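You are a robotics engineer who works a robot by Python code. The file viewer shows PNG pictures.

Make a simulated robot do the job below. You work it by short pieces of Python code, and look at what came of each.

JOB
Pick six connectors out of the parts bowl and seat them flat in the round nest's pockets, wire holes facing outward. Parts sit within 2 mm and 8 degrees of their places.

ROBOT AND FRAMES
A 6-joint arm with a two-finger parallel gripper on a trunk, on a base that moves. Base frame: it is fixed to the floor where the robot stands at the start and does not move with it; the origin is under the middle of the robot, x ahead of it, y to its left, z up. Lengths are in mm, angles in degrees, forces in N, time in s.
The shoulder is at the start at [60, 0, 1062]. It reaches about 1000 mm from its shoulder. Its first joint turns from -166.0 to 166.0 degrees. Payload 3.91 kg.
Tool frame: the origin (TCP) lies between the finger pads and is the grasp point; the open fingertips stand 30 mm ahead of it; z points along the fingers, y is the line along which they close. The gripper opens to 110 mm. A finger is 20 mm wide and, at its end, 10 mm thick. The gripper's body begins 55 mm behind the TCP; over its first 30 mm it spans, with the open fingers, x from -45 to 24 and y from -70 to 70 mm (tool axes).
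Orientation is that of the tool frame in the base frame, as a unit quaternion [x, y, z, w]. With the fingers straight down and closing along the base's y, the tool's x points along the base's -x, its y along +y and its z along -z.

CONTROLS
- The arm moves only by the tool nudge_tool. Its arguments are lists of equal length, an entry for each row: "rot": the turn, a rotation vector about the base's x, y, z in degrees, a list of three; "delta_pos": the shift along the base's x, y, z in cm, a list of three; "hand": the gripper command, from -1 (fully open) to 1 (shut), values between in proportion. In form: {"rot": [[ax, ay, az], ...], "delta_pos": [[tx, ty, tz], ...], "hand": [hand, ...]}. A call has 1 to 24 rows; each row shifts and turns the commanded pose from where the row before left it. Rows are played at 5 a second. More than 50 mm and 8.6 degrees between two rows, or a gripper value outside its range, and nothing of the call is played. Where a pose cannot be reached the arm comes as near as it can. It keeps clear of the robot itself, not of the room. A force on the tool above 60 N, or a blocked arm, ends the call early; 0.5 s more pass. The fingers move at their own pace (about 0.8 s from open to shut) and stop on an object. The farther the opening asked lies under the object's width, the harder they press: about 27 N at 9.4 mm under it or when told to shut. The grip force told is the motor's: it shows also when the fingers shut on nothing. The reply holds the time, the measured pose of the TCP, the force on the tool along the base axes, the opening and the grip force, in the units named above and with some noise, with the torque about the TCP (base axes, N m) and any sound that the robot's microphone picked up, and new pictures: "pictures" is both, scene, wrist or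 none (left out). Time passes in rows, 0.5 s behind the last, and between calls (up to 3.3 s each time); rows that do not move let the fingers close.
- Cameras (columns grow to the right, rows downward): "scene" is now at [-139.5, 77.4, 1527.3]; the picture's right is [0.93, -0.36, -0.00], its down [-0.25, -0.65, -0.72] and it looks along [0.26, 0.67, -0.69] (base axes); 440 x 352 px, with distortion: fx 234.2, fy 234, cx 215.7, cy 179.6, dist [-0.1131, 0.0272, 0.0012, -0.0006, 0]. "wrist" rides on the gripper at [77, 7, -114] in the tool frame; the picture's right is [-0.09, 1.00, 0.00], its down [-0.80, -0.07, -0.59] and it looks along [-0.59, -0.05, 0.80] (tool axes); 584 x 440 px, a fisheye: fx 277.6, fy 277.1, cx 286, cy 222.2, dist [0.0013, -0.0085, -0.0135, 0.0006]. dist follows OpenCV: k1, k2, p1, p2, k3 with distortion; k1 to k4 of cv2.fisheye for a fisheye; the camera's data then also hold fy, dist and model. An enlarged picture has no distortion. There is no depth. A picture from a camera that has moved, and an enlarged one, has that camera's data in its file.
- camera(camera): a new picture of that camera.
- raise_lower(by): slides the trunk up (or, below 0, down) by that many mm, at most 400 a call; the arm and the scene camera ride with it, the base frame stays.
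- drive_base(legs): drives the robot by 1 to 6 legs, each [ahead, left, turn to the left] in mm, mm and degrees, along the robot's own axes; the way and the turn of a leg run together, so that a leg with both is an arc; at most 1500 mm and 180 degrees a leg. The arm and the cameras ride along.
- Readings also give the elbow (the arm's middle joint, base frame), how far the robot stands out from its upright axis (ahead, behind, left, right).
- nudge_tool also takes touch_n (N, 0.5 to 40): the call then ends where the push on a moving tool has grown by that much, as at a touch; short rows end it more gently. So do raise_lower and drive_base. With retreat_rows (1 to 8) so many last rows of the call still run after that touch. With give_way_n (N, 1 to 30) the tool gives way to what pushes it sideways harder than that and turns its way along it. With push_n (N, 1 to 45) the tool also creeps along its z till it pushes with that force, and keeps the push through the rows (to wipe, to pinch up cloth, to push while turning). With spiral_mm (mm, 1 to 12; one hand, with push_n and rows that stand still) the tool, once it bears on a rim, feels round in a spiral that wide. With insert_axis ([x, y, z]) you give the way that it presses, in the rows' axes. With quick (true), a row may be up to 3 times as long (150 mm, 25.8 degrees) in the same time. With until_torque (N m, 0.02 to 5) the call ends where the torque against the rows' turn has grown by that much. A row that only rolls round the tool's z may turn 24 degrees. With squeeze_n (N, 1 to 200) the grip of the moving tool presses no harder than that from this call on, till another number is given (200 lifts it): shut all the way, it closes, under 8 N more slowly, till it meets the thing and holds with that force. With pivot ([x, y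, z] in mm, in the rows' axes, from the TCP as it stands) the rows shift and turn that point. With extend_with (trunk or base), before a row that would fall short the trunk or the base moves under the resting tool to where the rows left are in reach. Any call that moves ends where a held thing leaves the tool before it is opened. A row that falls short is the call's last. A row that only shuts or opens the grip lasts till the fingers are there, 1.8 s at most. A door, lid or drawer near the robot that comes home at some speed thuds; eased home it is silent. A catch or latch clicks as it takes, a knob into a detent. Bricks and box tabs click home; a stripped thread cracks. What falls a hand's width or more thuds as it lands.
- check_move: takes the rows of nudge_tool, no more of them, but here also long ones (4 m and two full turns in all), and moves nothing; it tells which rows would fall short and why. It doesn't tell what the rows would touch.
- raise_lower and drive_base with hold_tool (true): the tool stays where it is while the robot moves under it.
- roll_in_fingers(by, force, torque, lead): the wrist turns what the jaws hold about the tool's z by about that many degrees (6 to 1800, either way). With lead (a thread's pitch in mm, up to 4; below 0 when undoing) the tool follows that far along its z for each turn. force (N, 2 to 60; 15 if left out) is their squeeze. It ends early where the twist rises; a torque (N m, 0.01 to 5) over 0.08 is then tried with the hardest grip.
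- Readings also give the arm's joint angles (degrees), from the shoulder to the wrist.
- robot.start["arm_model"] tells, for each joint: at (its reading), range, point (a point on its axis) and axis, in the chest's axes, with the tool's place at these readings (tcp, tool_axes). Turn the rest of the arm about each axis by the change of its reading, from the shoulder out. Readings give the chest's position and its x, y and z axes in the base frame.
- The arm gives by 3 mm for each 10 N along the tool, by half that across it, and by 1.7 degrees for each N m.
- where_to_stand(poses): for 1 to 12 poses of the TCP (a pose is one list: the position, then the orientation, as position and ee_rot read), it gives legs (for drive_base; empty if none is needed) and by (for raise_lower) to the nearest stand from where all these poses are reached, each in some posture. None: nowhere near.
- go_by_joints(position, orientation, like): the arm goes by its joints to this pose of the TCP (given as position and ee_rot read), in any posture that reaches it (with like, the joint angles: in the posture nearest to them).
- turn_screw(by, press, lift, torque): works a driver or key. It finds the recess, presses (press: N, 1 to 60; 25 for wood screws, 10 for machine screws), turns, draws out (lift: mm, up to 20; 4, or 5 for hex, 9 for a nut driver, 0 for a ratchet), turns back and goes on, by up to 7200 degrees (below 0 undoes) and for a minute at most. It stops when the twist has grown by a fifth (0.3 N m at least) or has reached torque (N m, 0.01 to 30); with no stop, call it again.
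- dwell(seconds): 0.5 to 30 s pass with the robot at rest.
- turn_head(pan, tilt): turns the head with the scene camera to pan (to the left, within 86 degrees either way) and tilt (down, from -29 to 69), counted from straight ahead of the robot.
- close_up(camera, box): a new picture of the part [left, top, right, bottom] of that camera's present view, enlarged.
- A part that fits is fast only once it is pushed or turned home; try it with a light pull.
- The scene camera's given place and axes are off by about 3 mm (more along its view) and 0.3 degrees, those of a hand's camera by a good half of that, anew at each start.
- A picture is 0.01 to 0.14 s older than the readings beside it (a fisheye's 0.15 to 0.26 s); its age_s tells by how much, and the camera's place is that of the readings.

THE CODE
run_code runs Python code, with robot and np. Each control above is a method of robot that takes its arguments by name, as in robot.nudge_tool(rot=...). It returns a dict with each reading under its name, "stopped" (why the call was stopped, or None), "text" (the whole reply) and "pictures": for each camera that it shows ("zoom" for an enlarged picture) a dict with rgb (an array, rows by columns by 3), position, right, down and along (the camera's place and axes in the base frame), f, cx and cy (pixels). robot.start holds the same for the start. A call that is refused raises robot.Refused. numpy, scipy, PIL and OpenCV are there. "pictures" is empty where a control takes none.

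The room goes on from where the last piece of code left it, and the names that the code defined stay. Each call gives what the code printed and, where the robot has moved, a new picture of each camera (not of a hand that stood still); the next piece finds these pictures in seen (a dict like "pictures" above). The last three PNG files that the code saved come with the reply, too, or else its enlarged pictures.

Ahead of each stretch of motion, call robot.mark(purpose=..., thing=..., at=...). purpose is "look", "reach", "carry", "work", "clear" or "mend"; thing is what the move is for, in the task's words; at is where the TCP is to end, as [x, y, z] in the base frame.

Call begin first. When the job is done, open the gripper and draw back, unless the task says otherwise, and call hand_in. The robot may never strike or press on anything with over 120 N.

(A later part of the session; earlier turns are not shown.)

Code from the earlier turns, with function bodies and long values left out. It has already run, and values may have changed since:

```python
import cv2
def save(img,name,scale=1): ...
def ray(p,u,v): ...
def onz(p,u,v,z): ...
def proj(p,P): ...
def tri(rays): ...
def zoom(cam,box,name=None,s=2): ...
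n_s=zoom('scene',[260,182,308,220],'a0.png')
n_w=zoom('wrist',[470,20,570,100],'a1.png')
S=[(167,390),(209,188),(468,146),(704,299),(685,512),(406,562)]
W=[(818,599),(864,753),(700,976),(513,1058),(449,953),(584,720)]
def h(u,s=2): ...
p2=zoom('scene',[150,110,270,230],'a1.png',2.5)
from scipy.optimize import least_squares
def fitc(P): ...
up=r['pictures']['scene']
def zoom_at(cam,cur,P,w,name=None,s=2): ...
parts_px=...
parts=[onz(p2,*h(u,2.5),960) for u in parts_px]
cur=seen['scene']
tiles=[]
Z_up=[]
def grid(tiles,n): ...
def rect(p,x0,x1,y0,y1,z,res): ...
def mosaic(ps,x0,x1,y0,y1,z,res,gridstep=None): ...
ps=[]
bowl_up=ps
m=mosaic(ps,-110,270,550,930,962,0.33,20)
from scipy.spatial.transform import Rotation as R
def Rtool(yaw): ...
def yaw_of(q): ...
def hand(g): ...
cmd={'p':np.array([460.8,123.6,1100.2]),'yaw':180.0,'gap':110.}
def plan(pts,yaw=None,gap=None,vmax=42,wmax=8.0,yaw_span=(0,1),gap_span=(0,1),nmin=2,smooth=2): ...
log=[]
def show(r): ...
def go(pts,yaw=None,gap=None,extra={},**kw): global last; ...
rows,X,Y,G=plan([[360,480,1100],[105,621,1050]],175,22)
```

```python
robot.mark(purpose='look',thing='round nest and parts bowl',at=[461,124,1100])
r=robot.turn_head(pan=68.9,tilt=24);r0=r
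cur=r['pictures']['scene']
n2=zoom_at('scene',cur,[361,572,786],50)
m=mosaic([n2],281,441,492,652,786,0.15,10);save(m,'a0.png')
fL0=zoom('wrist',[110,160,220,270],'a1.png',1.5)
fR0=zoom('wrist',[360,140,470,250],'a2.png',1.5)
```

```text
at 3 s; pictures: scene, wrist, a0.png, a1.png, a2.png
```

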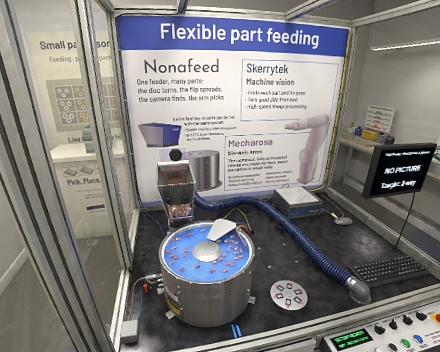

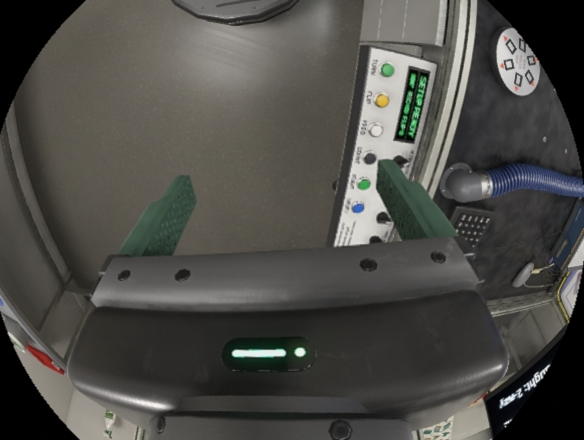

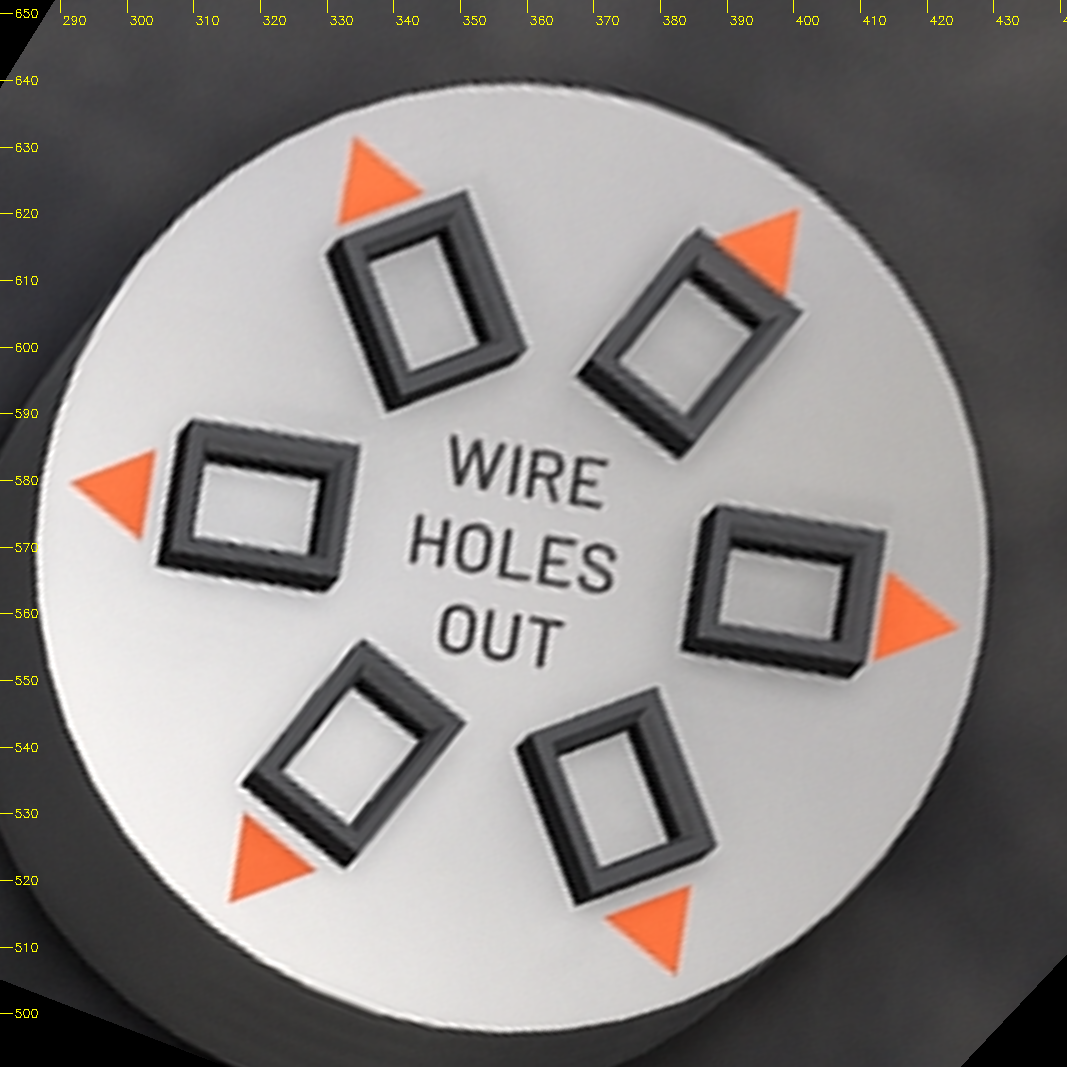

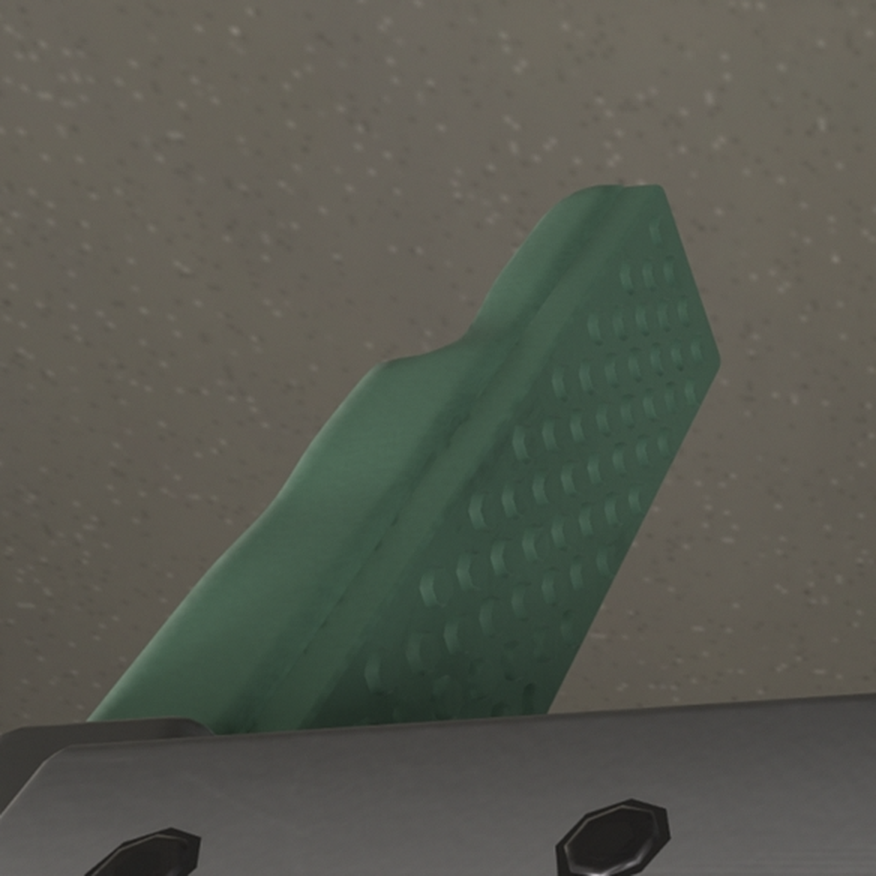

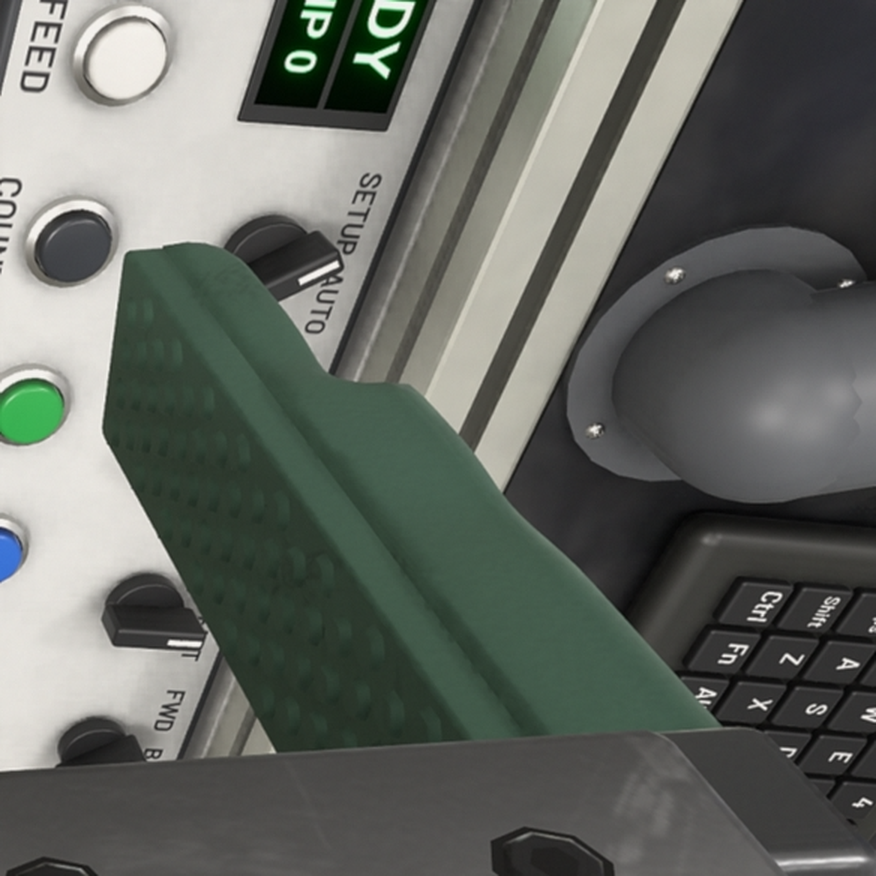

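```python
def totool(p,r):
    Rm=R.from_quat(r['ee_rot']).as_matrix();t=np.array(r['position'])
    q=dict(p);q['position']=Rm.T@(np.array(p['position'])-t)
    for k in ['right','down','along']: q[k]=Rm.T@np.array(p[k])
    return q
for p,us,y in [(fL0,[(662,186),(721,361)],-55),(fR0,[(126,252),(103,432)],55)]:
    q=totool(p,r0);print(q['position'],q['right'],q['down'],q['along'])
    for u in us: print(onz(q,*h(u,1.5),30).round(2))
robot.mark(purpose='reach',thing='first connector in the parts bowl',at=[105,621,1050])
r=go([[320,440,1100],[105,621,1050]],175,24)
```

```text
[  76.82865954    6.37134046 -114.25954268] [-8.79032320e-02  9.96103232e-01  5.31993536e-04] [-0.80011014 -0.07028986 -0.59566202] [-0.59330752 -0.05279248  0.80322218]
[ 10.53 -58.02  30.  ]
[ -8.6  -58.03  30.  ]
[  76.82865954    6.37134046 -114.25954268] [-8.79032320e-02  9.96103232e-01  5.31993536e-04] [-0.80011014 -0.07028986 -0.59566202] [-0.59330752 -0.05279248  0.80322218]
[10.58 54.34 30.  ]
[-8.81 54.35 30.  ]
t 7.3 pos [101.6, 619.7, 1048.9] yaw 175.30 z [-0.0041 -0.0018 -1.    ] F [-0.9, 0.8, -0.4] M [0.01, 0.0, 0.0] gap 24.8 gf 0.0 stopped None j [-92.0, 46.7, 0.0, 57.8, 0.2, 75.5, 96.7]
at 7 s; pictures: scene, wrist
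```

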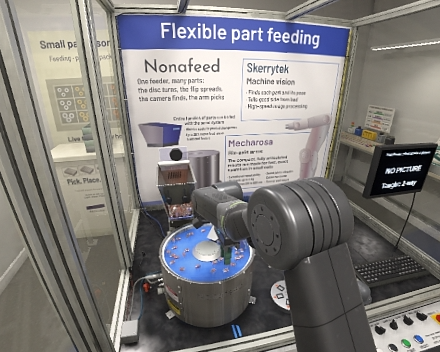

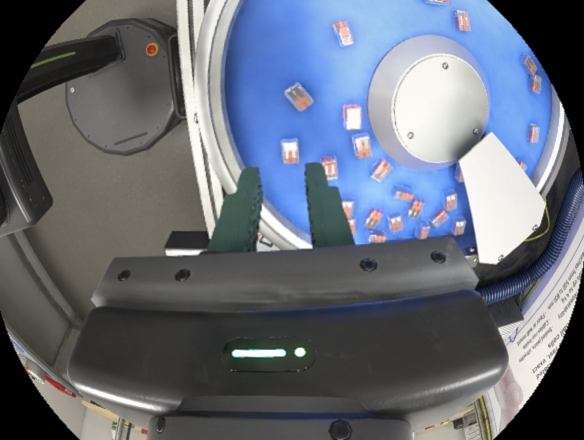

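```python
c=robot.camera(camera='wrist');print(c['text'],c.keys())
print({a:b for a,b in c['pictures']['wrist'].items() if a!='rgb'})
print({a:b for a,b in seen['wrist'].items() if a!='rgb'})
w1=c['pictures']['wrist']
A1=zoom('wrist',[240,125,340,225],'a0.png',2)
B1=zoom('wrist',[270,10,490,230],'a1.png',2)
print({a:b for a,b in A1.items() if a!='rgb'})
S1=zoom('scene',[200,235,260,283],'a2.png',2)
print({a:b for a,b in S1.items() if a!='rgb'})
```

```text
taken dict_keys(['stopped', 'text', 'taken', 'pictures'])
{'position': array([  26.9,  632.1, 1164.5]), 'right': array([ 0.1691,  0.9856, -0.0026]), 'down': array([ 0.7939, -0.1346,  0.5931]), 'along': array([ 0.5842, -0.1023, -0.8052]), 'f': 277.6, 'cx': 286.0, 'cy': 222.2, 'fy': 277.1, 'dist': array([ 0.0013, -0.0085, -0.0135,  0.0006]), 'model': 'fisheye', 'age_s': 0.201}
{'position': array([  26.9,  632.1, 1164.5]), 'right': array([ 0.1691,  0.9856, -0.0026]), 'down': array([ 0.7939, -0.1346,  0.5931]), 'along': array([ 0.5842, -0.1023, -0.8052]), 'f': 277.6, 'cx': 286.0, 'cy': 222.2, 'fy': 277.1, 'dist': array([ 0.0013, -0.0085, -0.0135,  0.0006]), 'model': 'fisheye', 'age_s': 0.201}
{'position': array([  26.9,  632.1, 1164.5]), 'right': array([ 0.1691,  0.9856, -0.0026]), 'down': array([ 0.7939, -0.1346,  0.5931]), 'along': array([ 0.5842, -0.1023, -0.8052]), 'f': 1532.5, 'cx': 267.8, 'cy': 568.3, 'age_s': 0.201}
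{'position': array([-137.5,   89.6, 1557.8]), 'right': array([ 0.9327, -0.3607,  0.0013]), 'down': array([-0.1461, -0.3811, -0.9129]), 'along': array([ 0.3298,  0.8513, -0.4081]), 'f': 1634.1, 'cx': 117.0, 'cy': -389.3, 'age_s': 0.034}
at 7 s; pictures: a0.png, a1.png, a2.png
```

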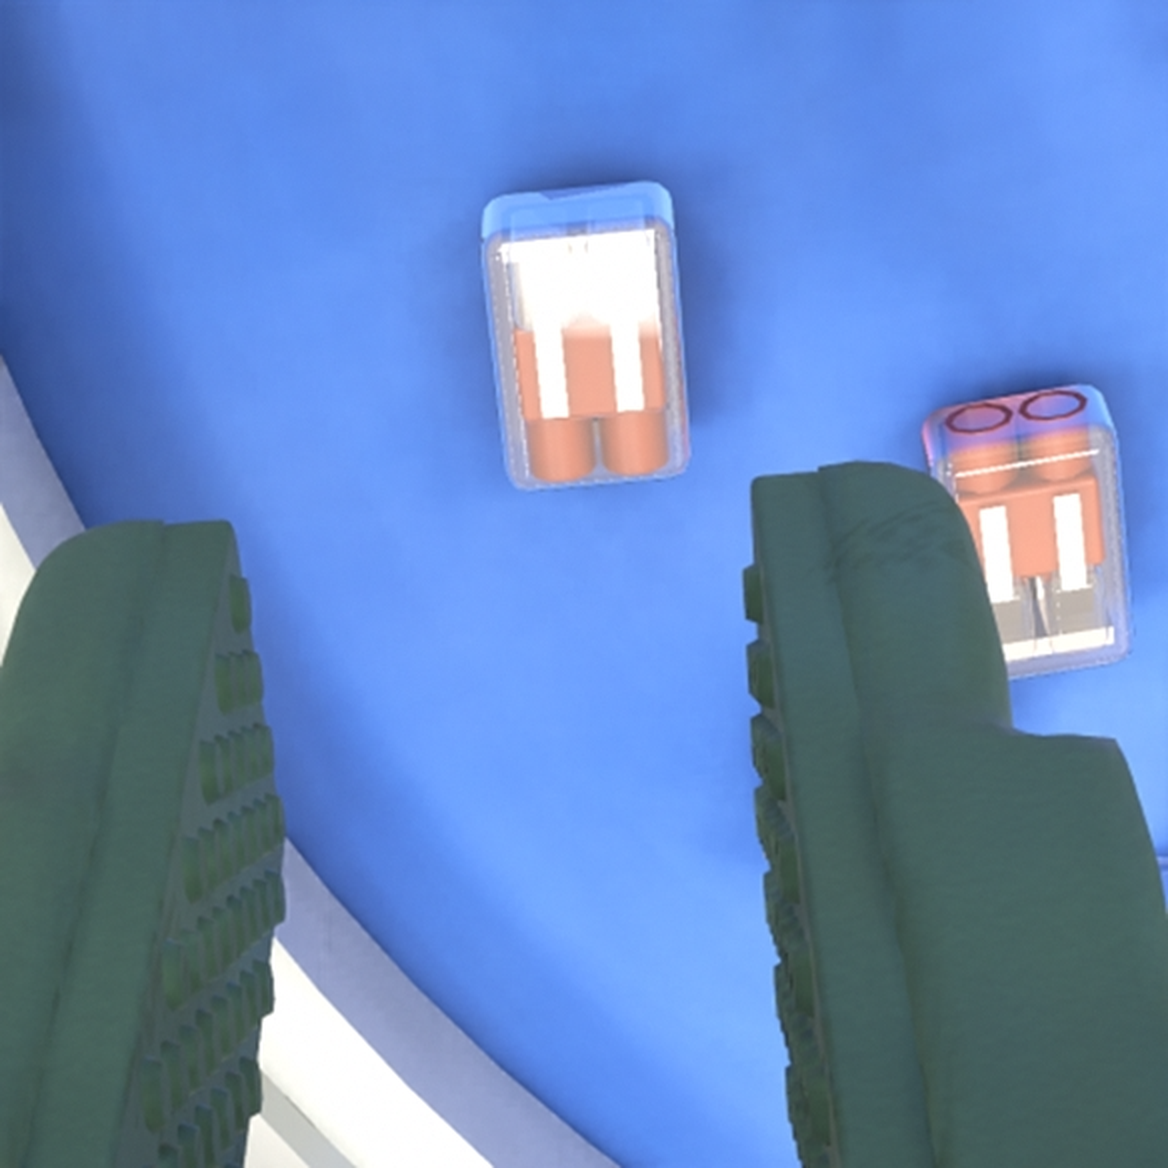

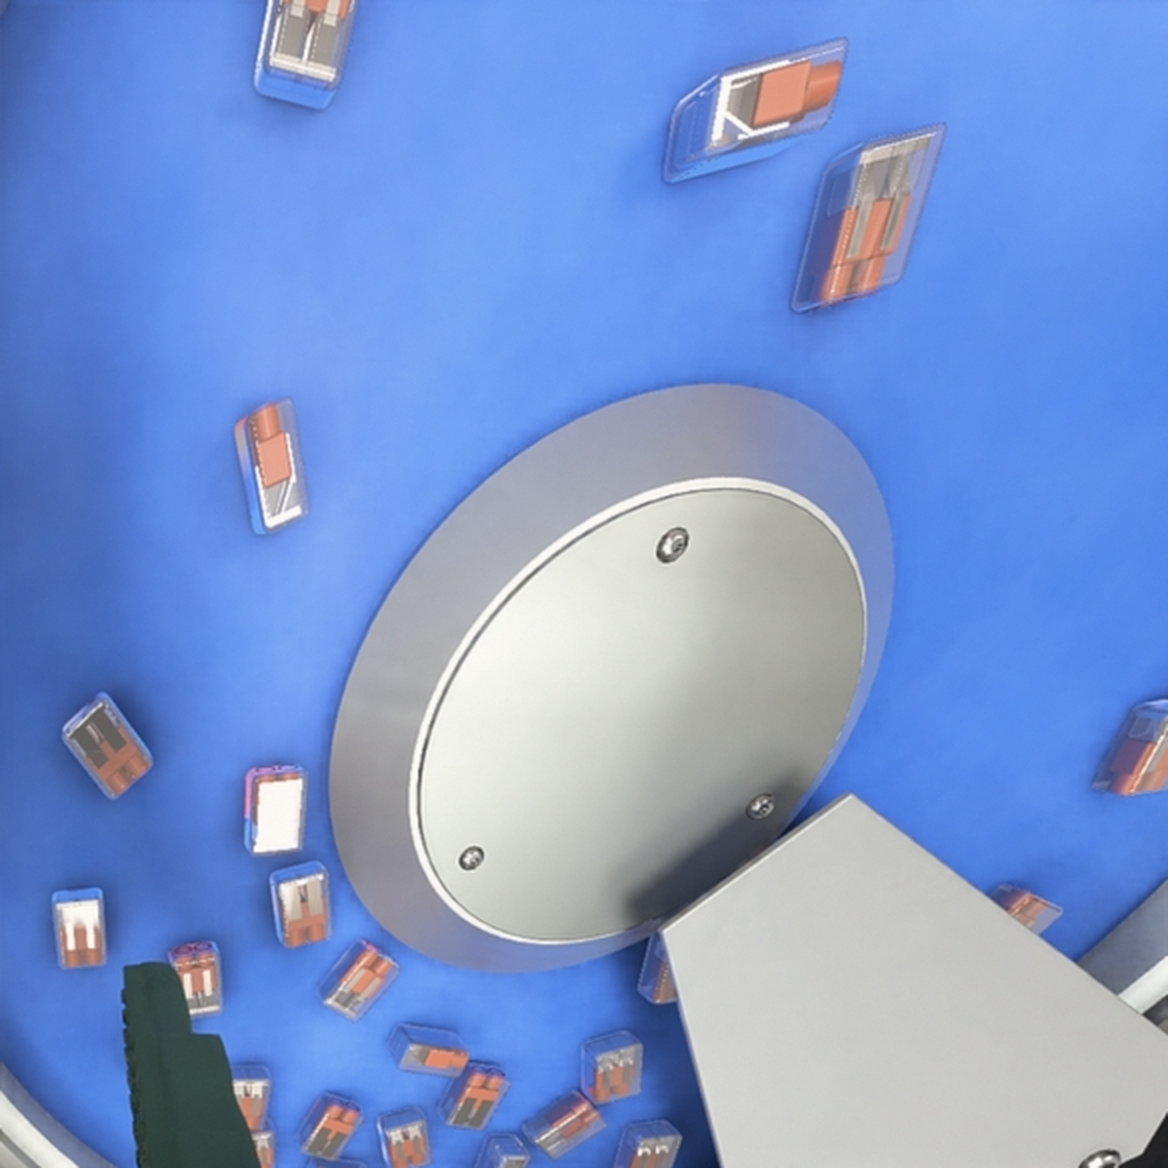

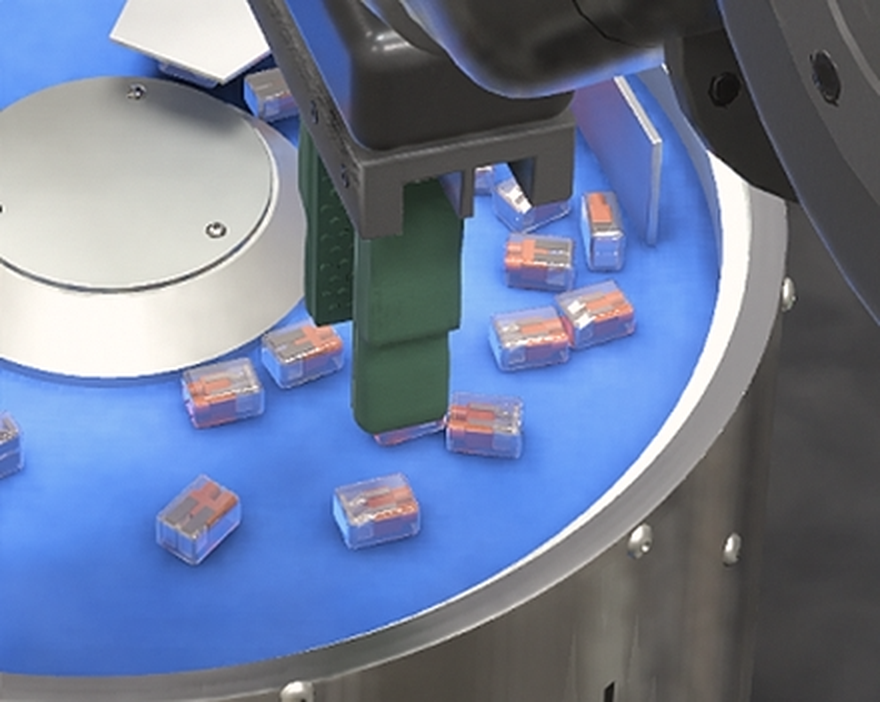

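```python
r1=r
q=totool(A1,r1);print(q['position'],q['right'],q['down'],q['along'])
q0=totool(robot.start['pictures']['wrist'],robot.start);print(q0['position'],q0['right'],q0['down'],q0['along'])
q00=totool(fL0,r0)
qq=dict(A1);qq.update({k:q00[k] for k in ['position','right','down','along']})
for u in [(229,521),(752,479)]: print(onz(qq,*h(u),30).round(2))
# screws on the dome
scr_m=[(486,532),(646,623),(643,441)]
scr_w=[(673,545),(470,858),(761,806)]
for a,b in zip(scr_m,scr_w):
    P=np.array([-110+a[0]*.33,930-a[1]*.33,962]);o=up['position'];d=(P-o)/np.linalg.norm(P-o)
    print(tri([(o,d),ray(B1,*h(b))]))
# part 3 top corners
for a,b in zip([(346,513),(333,492),(403,474),(420,497)],[(483,238),(672,218),(691,476),(508,492)]):
    print(tri([ray(S1,*h(a)),ray(A1,*h(b))]))
for z in [955,960,965]:
    P=np.array([onz(A1,*h(b),z) for b in [(481,236),(674,217),(692,475),(507,493)]]);print(z,P.mean(0),np.linalg.norm(P-np.roll(P,1,0),axis=1))
```

```text
[  75.9169331     5.98737625 -115.31687038] [-8.77725307e-02  9.96145021e-01  1.02011930e-04] [-0.79993175 -0.07037786 -0.59608567] [-0.59376641 -0.05234523  0.80299651]
[  76.6    6.5 -114.4] [-0.0879  0.9961  0.0022] [-0.801  -0.0694 -0.5946] [-0.5922 -0.054   0.804 ]
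[ 10.6  -15.27  30.  ]
[10.57 11.4  30.  ]
(array([ 47.60185537, 747.48524967, 968.8089333 ]), [0.821148591300472, 0.8211485913003127])
(array([100.54899642, 715.08051778, 971.35196546]), [0.926815665362793, 0.9268156653626114])
(array([104.05386614, 787.4404087 , 959.6816721 ]), [0.9040837636589197, 0.9040837636589071])
(array([ 95.53242046, 616.26026295, 969.91207636]), [0.5689234431835505, 0.568923443183579])
(array([ 97.81979429, 628.42985251, 964.39019785]), [0.9950903086381704, 0.9950903086381189])
(array([115.55873568, 627.07196468, 965.23078285]), [1.222864869428627, 1.2228648694286628])
(array([113.57323778, 614.71634913, 969.66512814]), [0.35136436059113463, 0.3513643605911042])
955 [111.37928841 620.87197196 955.        ] [19.36286364 13.49901493 19.30192191 13.63063686]
960 [109.36307628 621.13994399 960.        ] [18.90074279 13.17684273 18.84125551 13.30532333]
965 [107.34686414 621.40791602 965.        ] [18.43862193 12.85467054 18.38058912 12.9800098 ]
at 7 s; pictures: none, as the robot has not moved
```

```python
CAMN=np.array([76.7,6.43,-114.33]); CAMT=np.array([75.4,8.25,-113.3])
Ct=np.array([[-0.08786,0.99611,0.0009],[-0.8003,-0.0700,-0.5955],[-0.5931,-0.0530,0.8034]]).T
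U,_,Vt=np.linalg.svd(Ct);Ct=U@Vt
def tcp_of(p):
    C=np.stack([p['right'],p['down'],p['along']],1);Rm=C@Ct.T
    return np.array(p.get('pos0',p['position']))-Rm@CAMN,Rm
def fix(p):
    t,Rm=tcp_of(p);q=dict(p);q['pos0']=p.get('pos0',p['position']);q['position']=t+Rm@CAMT;return q
def intool(p):
    q=dict(p);q['position']=CAMT;q['right'],q['down'],q['along']=Ct.T;return q
t,Rm=tcp_of(A1);print(t,Rm.round(4))
def crop(p,P,half,k,lines=[],pts=[]):
    u,v=proj(p,P)[0];n=int(2*half*k)
    M=np.array([[1/k,0,u-half],[0,1/k,v-half]])
    im=cv2.warpAffine(p['rgb'],M,(n,n),flags=cv2.INTER_CUBIC|cv2.WARP_INVERSE_MAP)
    f=lambda X:tuple(int(a) for a in ((proj(p,X)[0]-[u-half,v-half])*k*16).round())
    for a,b in lines: cv2.line(im,f(a),f(b),(255,255,0),1,cv2.LINE_AA,4)
    for a in pts: cv2.circle(im,f(a),32,(255,0,0),-1,cv2.LINE_AA,4)
    return im
def fing(t,Rm,g):
    L=[]
    for s in (1,-1):
        y=s*(g/2+.85)
        c=[t+Rm@np.array(a) for a in [(9.6,y,10),(9.6,y,30),(-9.6,y,30),(-9.6,y,10)]]
        L+=[(c[0],c[1]),(c[1],c[2]),(c[2],c[3])]
    return L
save(crop(S1,t+Rm@[0,0,25],60,8,fing(t,Rm,24.8)),'a0.png')
save(crop(S1,t+Rm@[0,0,25],60,8),'a1.png')
```

```text
[ 102.44824693  619.28389707 1049.93239486] [[-0.9967  0.0819 -0.0033]
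 [ 0.0818  0.9966 -0.0011]
 [ 0.0031 -0.0014 -1.0001]]
at 7 s; pictures: a0.png, a1.png
```

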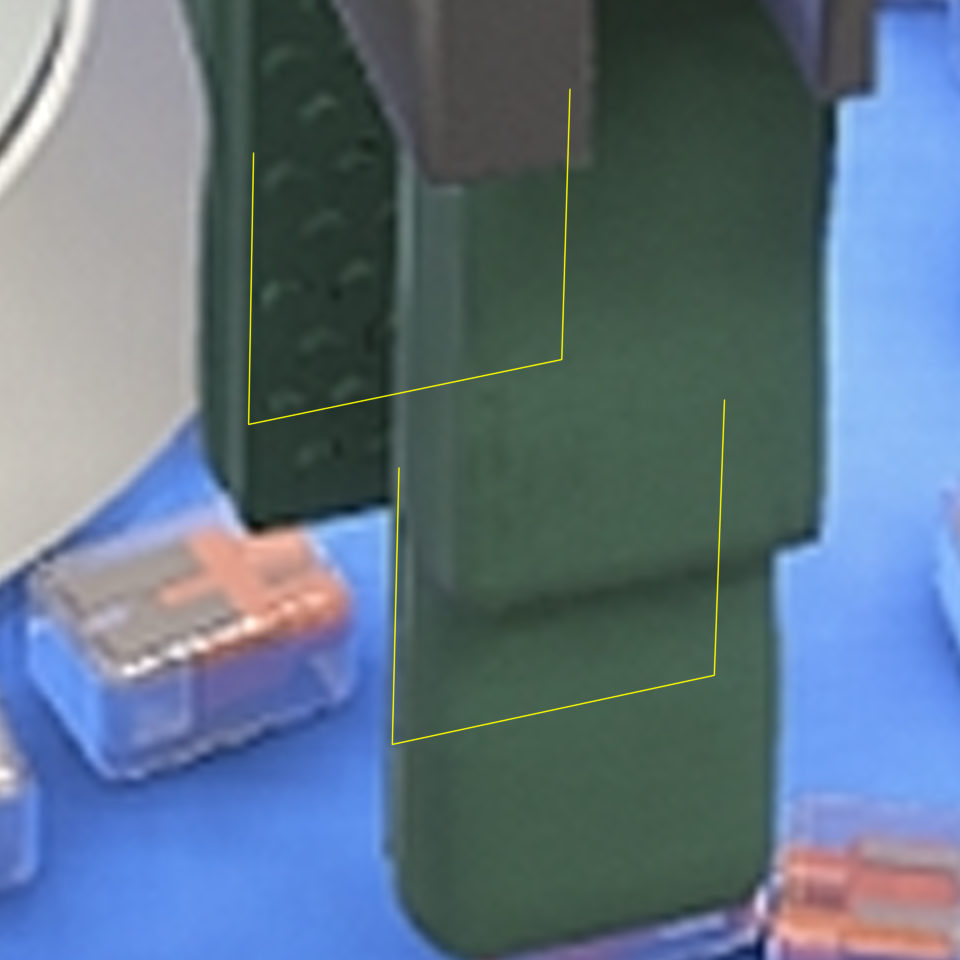

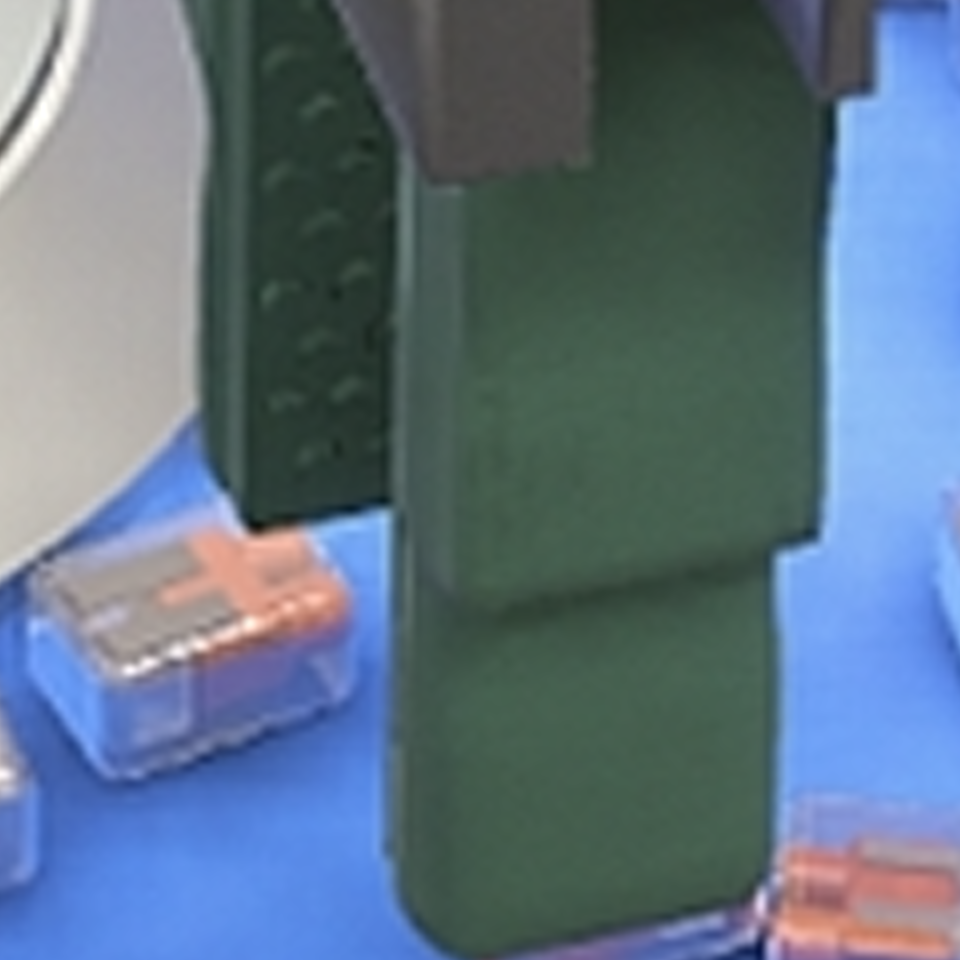

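```python
def adj(p,x):
    q=dict(p);C=np.stack([p['right'],p['down'],p['along']],1)
    q['position']=np.array(p['position'])+C@x[:3]
    C2=C@R.from_rotvec(np.radians(x[3:6])).as_matrix()
    q['right'],q['down'],q['along']=C2.T;return q
def toolnom(p):
    q=dict(p);q['position']=CAMN;q['right'],q['down'],q['along']=Ct.T;return q
obs=[]  # (kind, view id, pic, uv, point name)
for i,(a,b) in enumerate(zip(S,W)):
    obs+=[('s','s0',n_s,h(a),f'T{i}'),('w','w0',n_w,h(b),f'T{i}')]
for i,a in enumerate([(70,483),(354,135),(800,208),(960,627),(676,976),(230,903)]):
    obs.append(('s','s2',n2,proj(n2,[281+a[0]*.15,652-a[1]*.15,786])[0],f'T{i}'))
for i,(a,b) in enumerate(zip(scr_m,scr_w)):
    P=np.array([-110+a[0]*.33,930-a[1]*.33,962])
    obs+=[('s','s1',bowl_up[4],proj(bowl_up[4],P)[0],f'D{i}'),('w','w1',B1,h(b),f'D{i}')]
obs+=[('s','s3',S1,h((216,229)),'D1'),('s','s3',S1,h((136,92)),'D2')]
obs+=[('w','w1',B1,h((849,794)),'P0'),('w','w1',B1,h((661,932)),'P1'),('s','s3',S1,h((109,36)),'P0'),('s','s3',S1,h((222,80)),'P1')]
t1,Rm1=tcp_of(A1)
uc=proj(S1,t1+Rm1@[0,0,25])[0]-60
fobs_s=[('s3',S1,uc+np.array([246,533])/8,t1,Rm1,1,1,24.8),('s3',S1,uc+np.array([388,856])/8,t1,Rm1,1,-1,24.8)]
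fobs_w=[(fL0,h((662,186),1.5),1,-1,109.9),(fL0,h((721,361),1.5),-1,-1,109.9),(fR0,h((126,252),1.5),1,1,109.9),(fR0,h((103,432),1.5),-1,1,109.9),(A1,h((229,521)),1,-1,24.8),(A1,h((752,479)),1,1,24.8)]
def BA():
    global xs,xw,PT,VW,FG
    names=sorted({o[4] for o in obs});views=sorted({o[1] for o in obs})
    P0=np.array([tri([ray(o[2],*o[3]) for o in obs if o[4]==n])[0] for n in names])
    def un(x): return x[:6],x[6:12],x[12:15],dict(zip(views,x[15:15+6*len(views)].reshape(-1,6))),dict(zip(names,x[15+6*len(views):].reshape(-1,3)))
    def f(x):
        s,w,fg,V,P=un(x);res=[s/[2.5,2.5,4,.25,.25,.25],w/[1.5,1.5,2,.15,.15,.15],(fg-[9.6,.9,30])/[.5,.5,.4]]
        for v in V.values(): res.append(v/[.2,.2,.2,.04,.04,.04])
        for k,v,p,uv,n in obs: res.append((proj(adj(p,(s if k=='s' else w)+V[v]),P[n])[0]-uv)/.8)
        for v,p,uv,t,Rm,sx,sy,g in fobs_s: res.append((proj(adj(p,s+V[v]),t+Rm@[sx*fg[0],sy*(g/2+fg[1]),fg[2]])[0]-uv)/.8)
        for p,uv,sx,sy,g in fobs_w: res.append((proj(adj(toolnom(p),w),[sx*fg[0],sy*(g/2+fg[1]),fg[2]])[0]-uv)/1.2)
        return np.concatenate(res)
    r=least_squares(f,np.r_[np.zeros(12),9.6,.9,30,np.zeros(6*len(views)),P0.ravel()])
    xs,xw,FG,VW,PT=un(r.x);sd=un(np.sqrt(np.diag(np.linalg.inv(r.jac.T@r.jac))))
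    print('cost',2*r.cost,len(r.fun)-len(r.x),'max',np.abs(r.fun).max());print('scene',xs.round(2),sd[0].round(2));print('wrist',xw.round(2),sd[1].round(2),FG.round(2))
    for n in names: print(n,PT[n].round(2),sd[4][n].round(2))
BA()
```

```text
cost 10.70664581230284 43 max 1.2849939332384712
scene [ 1.41 -2.25  2.3   0.21 -0.13 -0.07] [1.76 1.84 1.85 0.13 0.12 0.1 ]
wrist [ 1.93  0.21  1.57 -0.05 -0.    0.02] [0.34 0.45 0.5  0.14 0.11 0.06] [ 9.58  0.84 30.  ]
D0 [ 46.95 740.21 983.51] [0.43 1.23 1.69]
D1 [ 98.38 711.32 983.37] [0.53 0.83 1.2 ]
D2 [ 98.06 771.96 981.58] [0.87 1.92 2.12]
P0 [  90.25  770.95 1003.23] [1.11 2.59 2.71]
P1 [ 112.64  743.4  1003.08] [0.9  1.42 1.72]
T0 [296.87 589.38 783.55] [0.98 1.57 2.09]
T1 [339.71 642.18 783.44] [1.1  1.81 2.22]
T2 [406.09 630.4  785.02] [1.24 1.94 2.34]
T3 [430.04 566.86 785.37] [1.26 1.87 2.4 ]
T4 [387.68 514.46 784.78] [1.1  1.63 2.25]
T5 [320.58 525.28 784.5 ] [0.96 1.47 2.07]
at 7 s; pictures: none, as the robot has not moved
```

```python
from scipy.spatial import ConvexHull
from scipy.ndimage import map_coordinates, gaussian_filter1d
def fw(p): return adj(p,xw)
def fs(p): return adj(p,xs)
def boxpts(L,Wd,H,rc=1.2,re=0.6):
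    P=[]
    for sx,sy,a0 in [(1,1,0),(-1,1,90),(-1,-1,180),(1,-1,270)]:
        for a in np.radians(a0+np.linspace(0,90,5)):
            for e in np.radians([0,45,90]):
                rr=rc-re+re*np.cos(e)
                for z in (H-re+re*np.sin(e),re-re*np.sin(e)):
                    P.append([sx*(L/2-rc)+rr*np.cos(a),sy*(Wd/2-rc)+rr*np.sin(a),z])
    return np.array(P)
def place(B,x,y,z,a): return R.from_euler('z',a,degrees=True).apply(B)+[x,y,z]
def hull(p,P):
    uv=proj(p,P);return uv[ConvexHull(uv).vertices]
def overlay(p,P,half,k,epts=None):
    c=P.mean(0);im=crop(p,c,half,k);u=proj(p,c)[0]-half
    H=((hull(p,P)-u)*k*16).round().astype(np.int32)
    cv2.polylines(im,[H],True,(255,255,0),1,cv2.LINE_AA,4)
    if epts is not None:
        for e in epts: cv2.circle(im,tuple(int(a) for a in ((e-u)*k*16).round()),28,(255,0,0),-1,cv2.LINE_AA,4)
    return im
def edges(p,P,rng,step,thr=6):
    H=hull(p,P);c=H.mean(0);out=[];img=p['rgb'].astype(float)
    per=np.linalg.norm(H-np.roll(H,1,0),axis=1).sum()
    for a,b in zip(H,np.roll(H,-1,0)):
        l=np.linalg.norm(b-a)
        if l<per*0.04: continue
        d=(b-a)/l;n=np.array([d[1],-d[0]]);n*=np.sign(n@(a-c))
        m=max(1,int(l/step))
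        for j in range(m):
            q=a+d*l*(j+.5)/m
            s=np.arange(rng,-rng,-.25);tt=np.linspace(-.5,.5,9)*l/m
            X=q+s[:,None,None]*n+tt[None,:,None]*d
            prof=np.stack([map_coordinates(img[...,ch],[X[...,1],X[...,0]],order=1).mean(1) for ch in range(3)],1)
            if prof[0,1]>prof[0,2]+5 and prof[0,1]>prof[0,0]+8: continue # finger
            g=np.linalg.norm(gaussian_filter1d(prof,2.5,axis=0,order=1),axis=1)*4
            pk=[i for i in range(1,len(g)-1) if g[i]>=g[i-1] and g[i]>g[i+1] and g[i]>thr]
            if pk: out.append(q+s[pk[0]]*n)
    return np.array(out)
def sdist(p,P,E):
    uv=proj(p,P);eq=ConvexHull(uv).equations;return (E@eq[:,:2].T+eq[:,2]).max(1)
def fitbox(pics,x0,free,rngs=(1.2,.7,.5),verbose=True):
    x=np.array(x0,float)
    mk=lambda x:place(boxpts(*x[4:7]),*x[:4])
    sc=[np.linalg.norm(proj(p,x[:3]+np.array(p['right']))-proj(p,x[:3])) for p in pics]
    for rg in rngs:
        E=[edges(p,mk(x),max(2.5,rg*s),max(3,1.5*s)) for p,s in zip(pics,sc)]
        def f(v):
            y=x.copy();y[free]=v;P=mk(y);return np.concatenate([sdist(p,P,e) for p,e in zip(pics,E) if len(e)])
        r=least_squares(f,x[free],loss='cauchy',f_scale=.7);x[free]=r.x
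    if verbose: print(x.round(2),'n',len(r.fun),'med',np.median(np.abs(r.fun)).round(2))
    return x,[overlay(p,mk(x),16*s,250/(16*s)+1e-6,e)[:500,:500] for p,s,e in zip(pics,sc,E)]
print(tri([ray(fs(S1),*h((378,512))),ray(fw(A1),*h((586,336)))]))
c0=tri([ray(fs(S1),*h((378,512))),ray(fw(A1),*h((586,336)))])[0]
x3,ims=fitbox([fw(A1),adj(S1,xs+VW['s3']),adj(Z_up[3],xs+VW['s1'])],[c0[0],c0[1],c0[2]-4.3,-5,18,12.5,8.6],[0,1,2,3,4,5,6])
save(np.hstack(ims),'a0.png')
```

```text
(array([105.9435775 , 623.38984361, 967.83325143]), [0.17475960691522577, 0.17475960691520698])
[105.54 623.5  963.3   -4.14  18.17  12.46   9.42] n 112 med 0.34
at 7 s; pictures: a0.png
```

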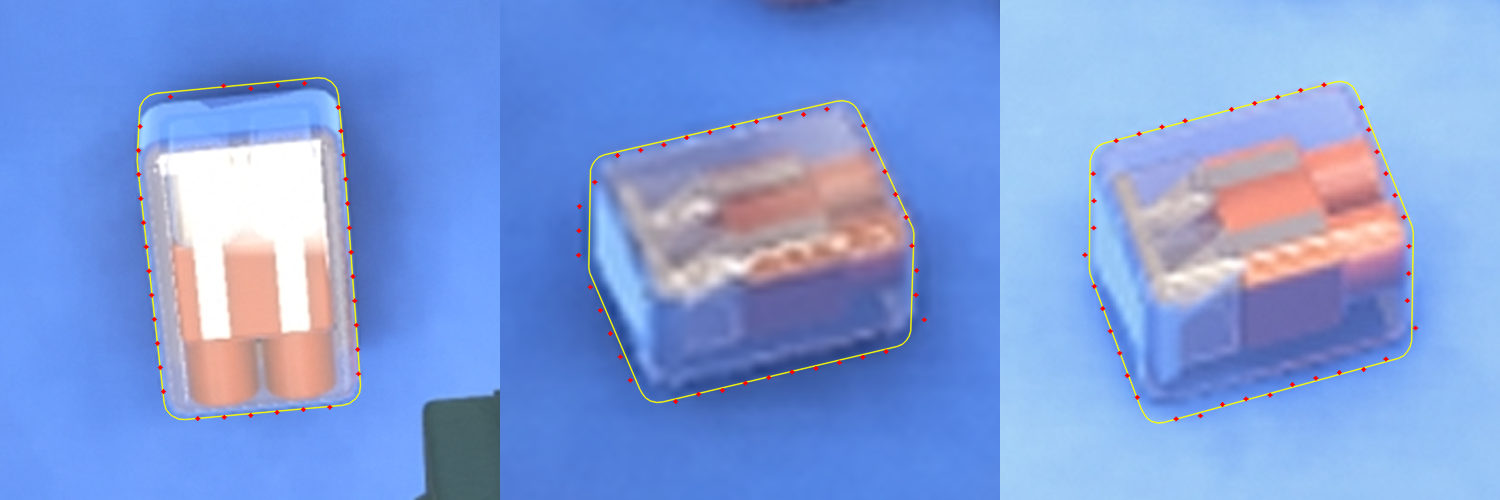

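```python
def edges(p,P,rng,step,thr=4):
    H=hull(p,P);c=H.mean(0);out=[];img=p['rgb'].astype(float)
    per=np.linalg.norm(H-np.roll(H,1,0),axis=1).sum()
    for a,b in zip(H,np.roll(H,-1,0)):
        l=np.linalg.norm(b-a)
        if l<per*0.04: continue
        d=(b-a)/l;n=np.array([d[1],-d[0]]);n*=np.sign(n@(a-c))
        m=max(1,int(l/step))
        for j in range(m):
            q=a+d*l*(j+.5)/m
            s=np.arange(rng,-rng,-.25);tt=np.linspace(-.5,.5,9)*l/m
            X=q+s[:,None,None]*n+tt[None,:,None]*d
            prof=np.stack([map_coordinates(img[...,ch],[X[...,1],X[...,0]],order=1).mean(1) for ch in range(3)],1)
            if prof[0,2]<prof[0,1]+15: continue # not on blue
            g=gaussian_filter1d(prof[:,0]*.6+prof[:,1]*.4,2.5,axis=0,order=1)*4
            pk=[i for i in range(1,len(g)-1) if g[i]>=g[i-1] and g[i]>g[i+1] and g[i]>thr]
            if pk: out.append(q+s[pk[0]]*n)
    return np.array(out).reshape(-1,2)
x3,ims=fitbox([fw(A1),adj(S1,xs+VW['s3']),adj(Z_up[3],xs+VW['s1'])],[105.7,623.5,964,-4.2,18,12.3,8.6],[0,1,2,3,4,5,6])
save(np.hstack(ims),'a0.png')
```

```text
[105.58 623.5  964.7   -4.12  17.78  12.48   7.75] n 88 med 0.24
at 7 s; pictures: a0.png
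```

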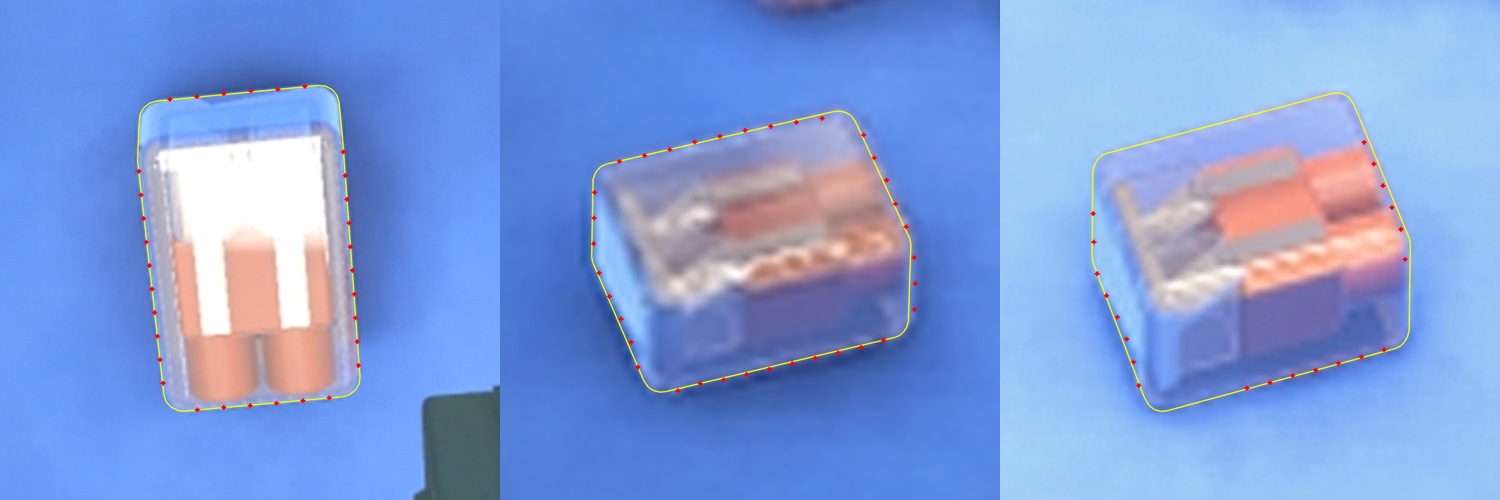

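```python
ZF=964.7;DIM=[17.8,12.45,7.8]
def scene_pt(i,z=968.5):
    u=proj(Z_up[i],parts[i])[0]
    return onz(fs(p2),*h(parts_px[i],2.5),z)
ws=[]
for b in [[240,90,400,250],[380,110,520,250],[250,0,400,130],[380,0,560,160]]:
    ws.append(fw(zoom('wrist',b)))
m=mosaic([fw(w1)]+ws,-90,250,580,900,971,0.3,20)
for i in range(len(parts)):
    P=scene_pt(i);cv2.putText(m,str(i),(int((P[0]+90)/.3)+25,int((900-P[1])/.3)-20),0,0.5,(255,255,0),1);cv2.circle(m,(int((P[0]+90)/.3),int((900-P[1])/.3)),2,(0,0,0),-1)
save(m,'a0.png')
```

```text
at 7 s; pictures: a0.png
```

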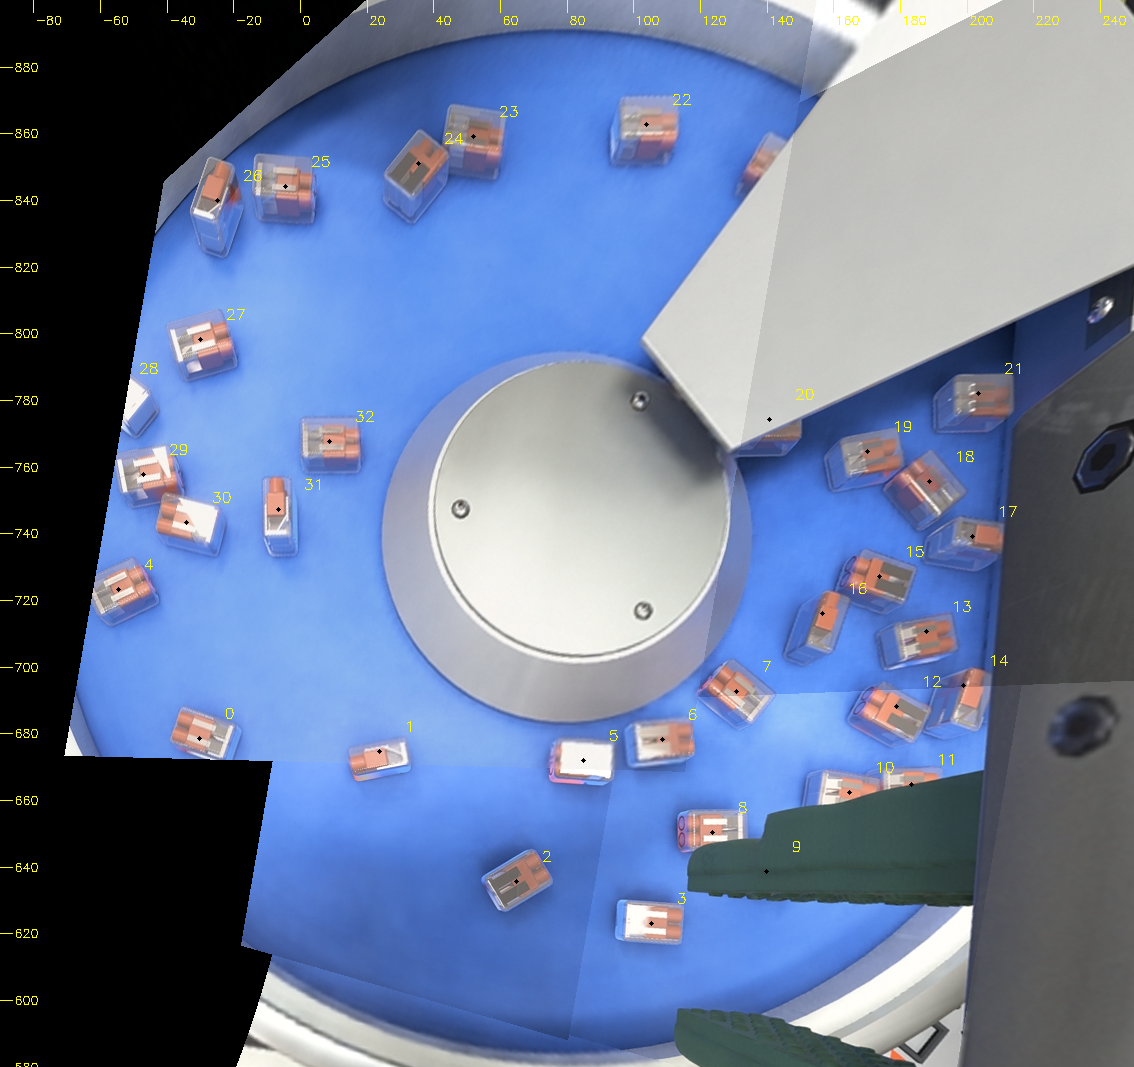

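```python
def now():
    p=robot.camera(camera='wrist')['pictures']['wrist'];t,Rm=tcp_of(p)
    return p,t,Rm,np.degrees(np.arctan2(Rm[1,0],Rm[0,0]))
def sync():
    p,t,Rm,y=now();cmd['p']=t.copy();cmd['yaw']=cmd['yaw']+(y-cmd['yaw']+180)%360-180
    print('now',t.round(2),'yaw %.2f'%cmd['yaw'],'z',Rm[:,2].round(4));return p,t,Rm
sync()
robot.mark(purpose='reach',thing='first connector in the parts bowl',at=[105.6,623.2,998])
r=go([[105.6,623.2,1008]],175.9,18,vmax=14)
p,t,Rm=sync()
A2=zoom('wrist',[235,130,335,230],'a0.png',2)
x,ims=fitbox([fw(A2)],[105.6,623.5,ZF,-4.1]+DIM,[0,1,3])
x,ims2=fitbox([fw(A2),fw(A1)],[105.6,623.5,ZF,-4.1]+DIM,[0,1,2,3,4,5])
S2=zoom('scene',[200,240,260,288],'a2.png',2)
save(np.hstack(ims+ims2),'a1.png')
```

```text
now [ 102.45  619.28 1049.93] yaw 175.31 z [-0.0033 -0.0011 -1.0001]
t 9.3 pos [108.0, 624.0, 1007.9] yaw 175.76 z [ 0.0021  0.0019 -1.    ] F [-0.2, -0.6, 0.2] M [0.0, 0.01, 0.0] gap 18.6 gf 0.1 stopped None j [-91.5, 49.5, 0.0, 59.4, -0.1, 70.8, 95.8]
now [ 106.92  623.85 1008.53] yaw 175.77 z [-0.      0.0037 -1.    ]
[105.62 622.7  964.7   -4.11  17.8   12.45   7.8 ] n 33 med 0.26
[104.79 623.58 966.57  -4.14  17.66  12.4    7.8 ] n 53 med 0.2
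at 9 s; pictures: scene, wrist, a0.png, a2.png, a1.png
```

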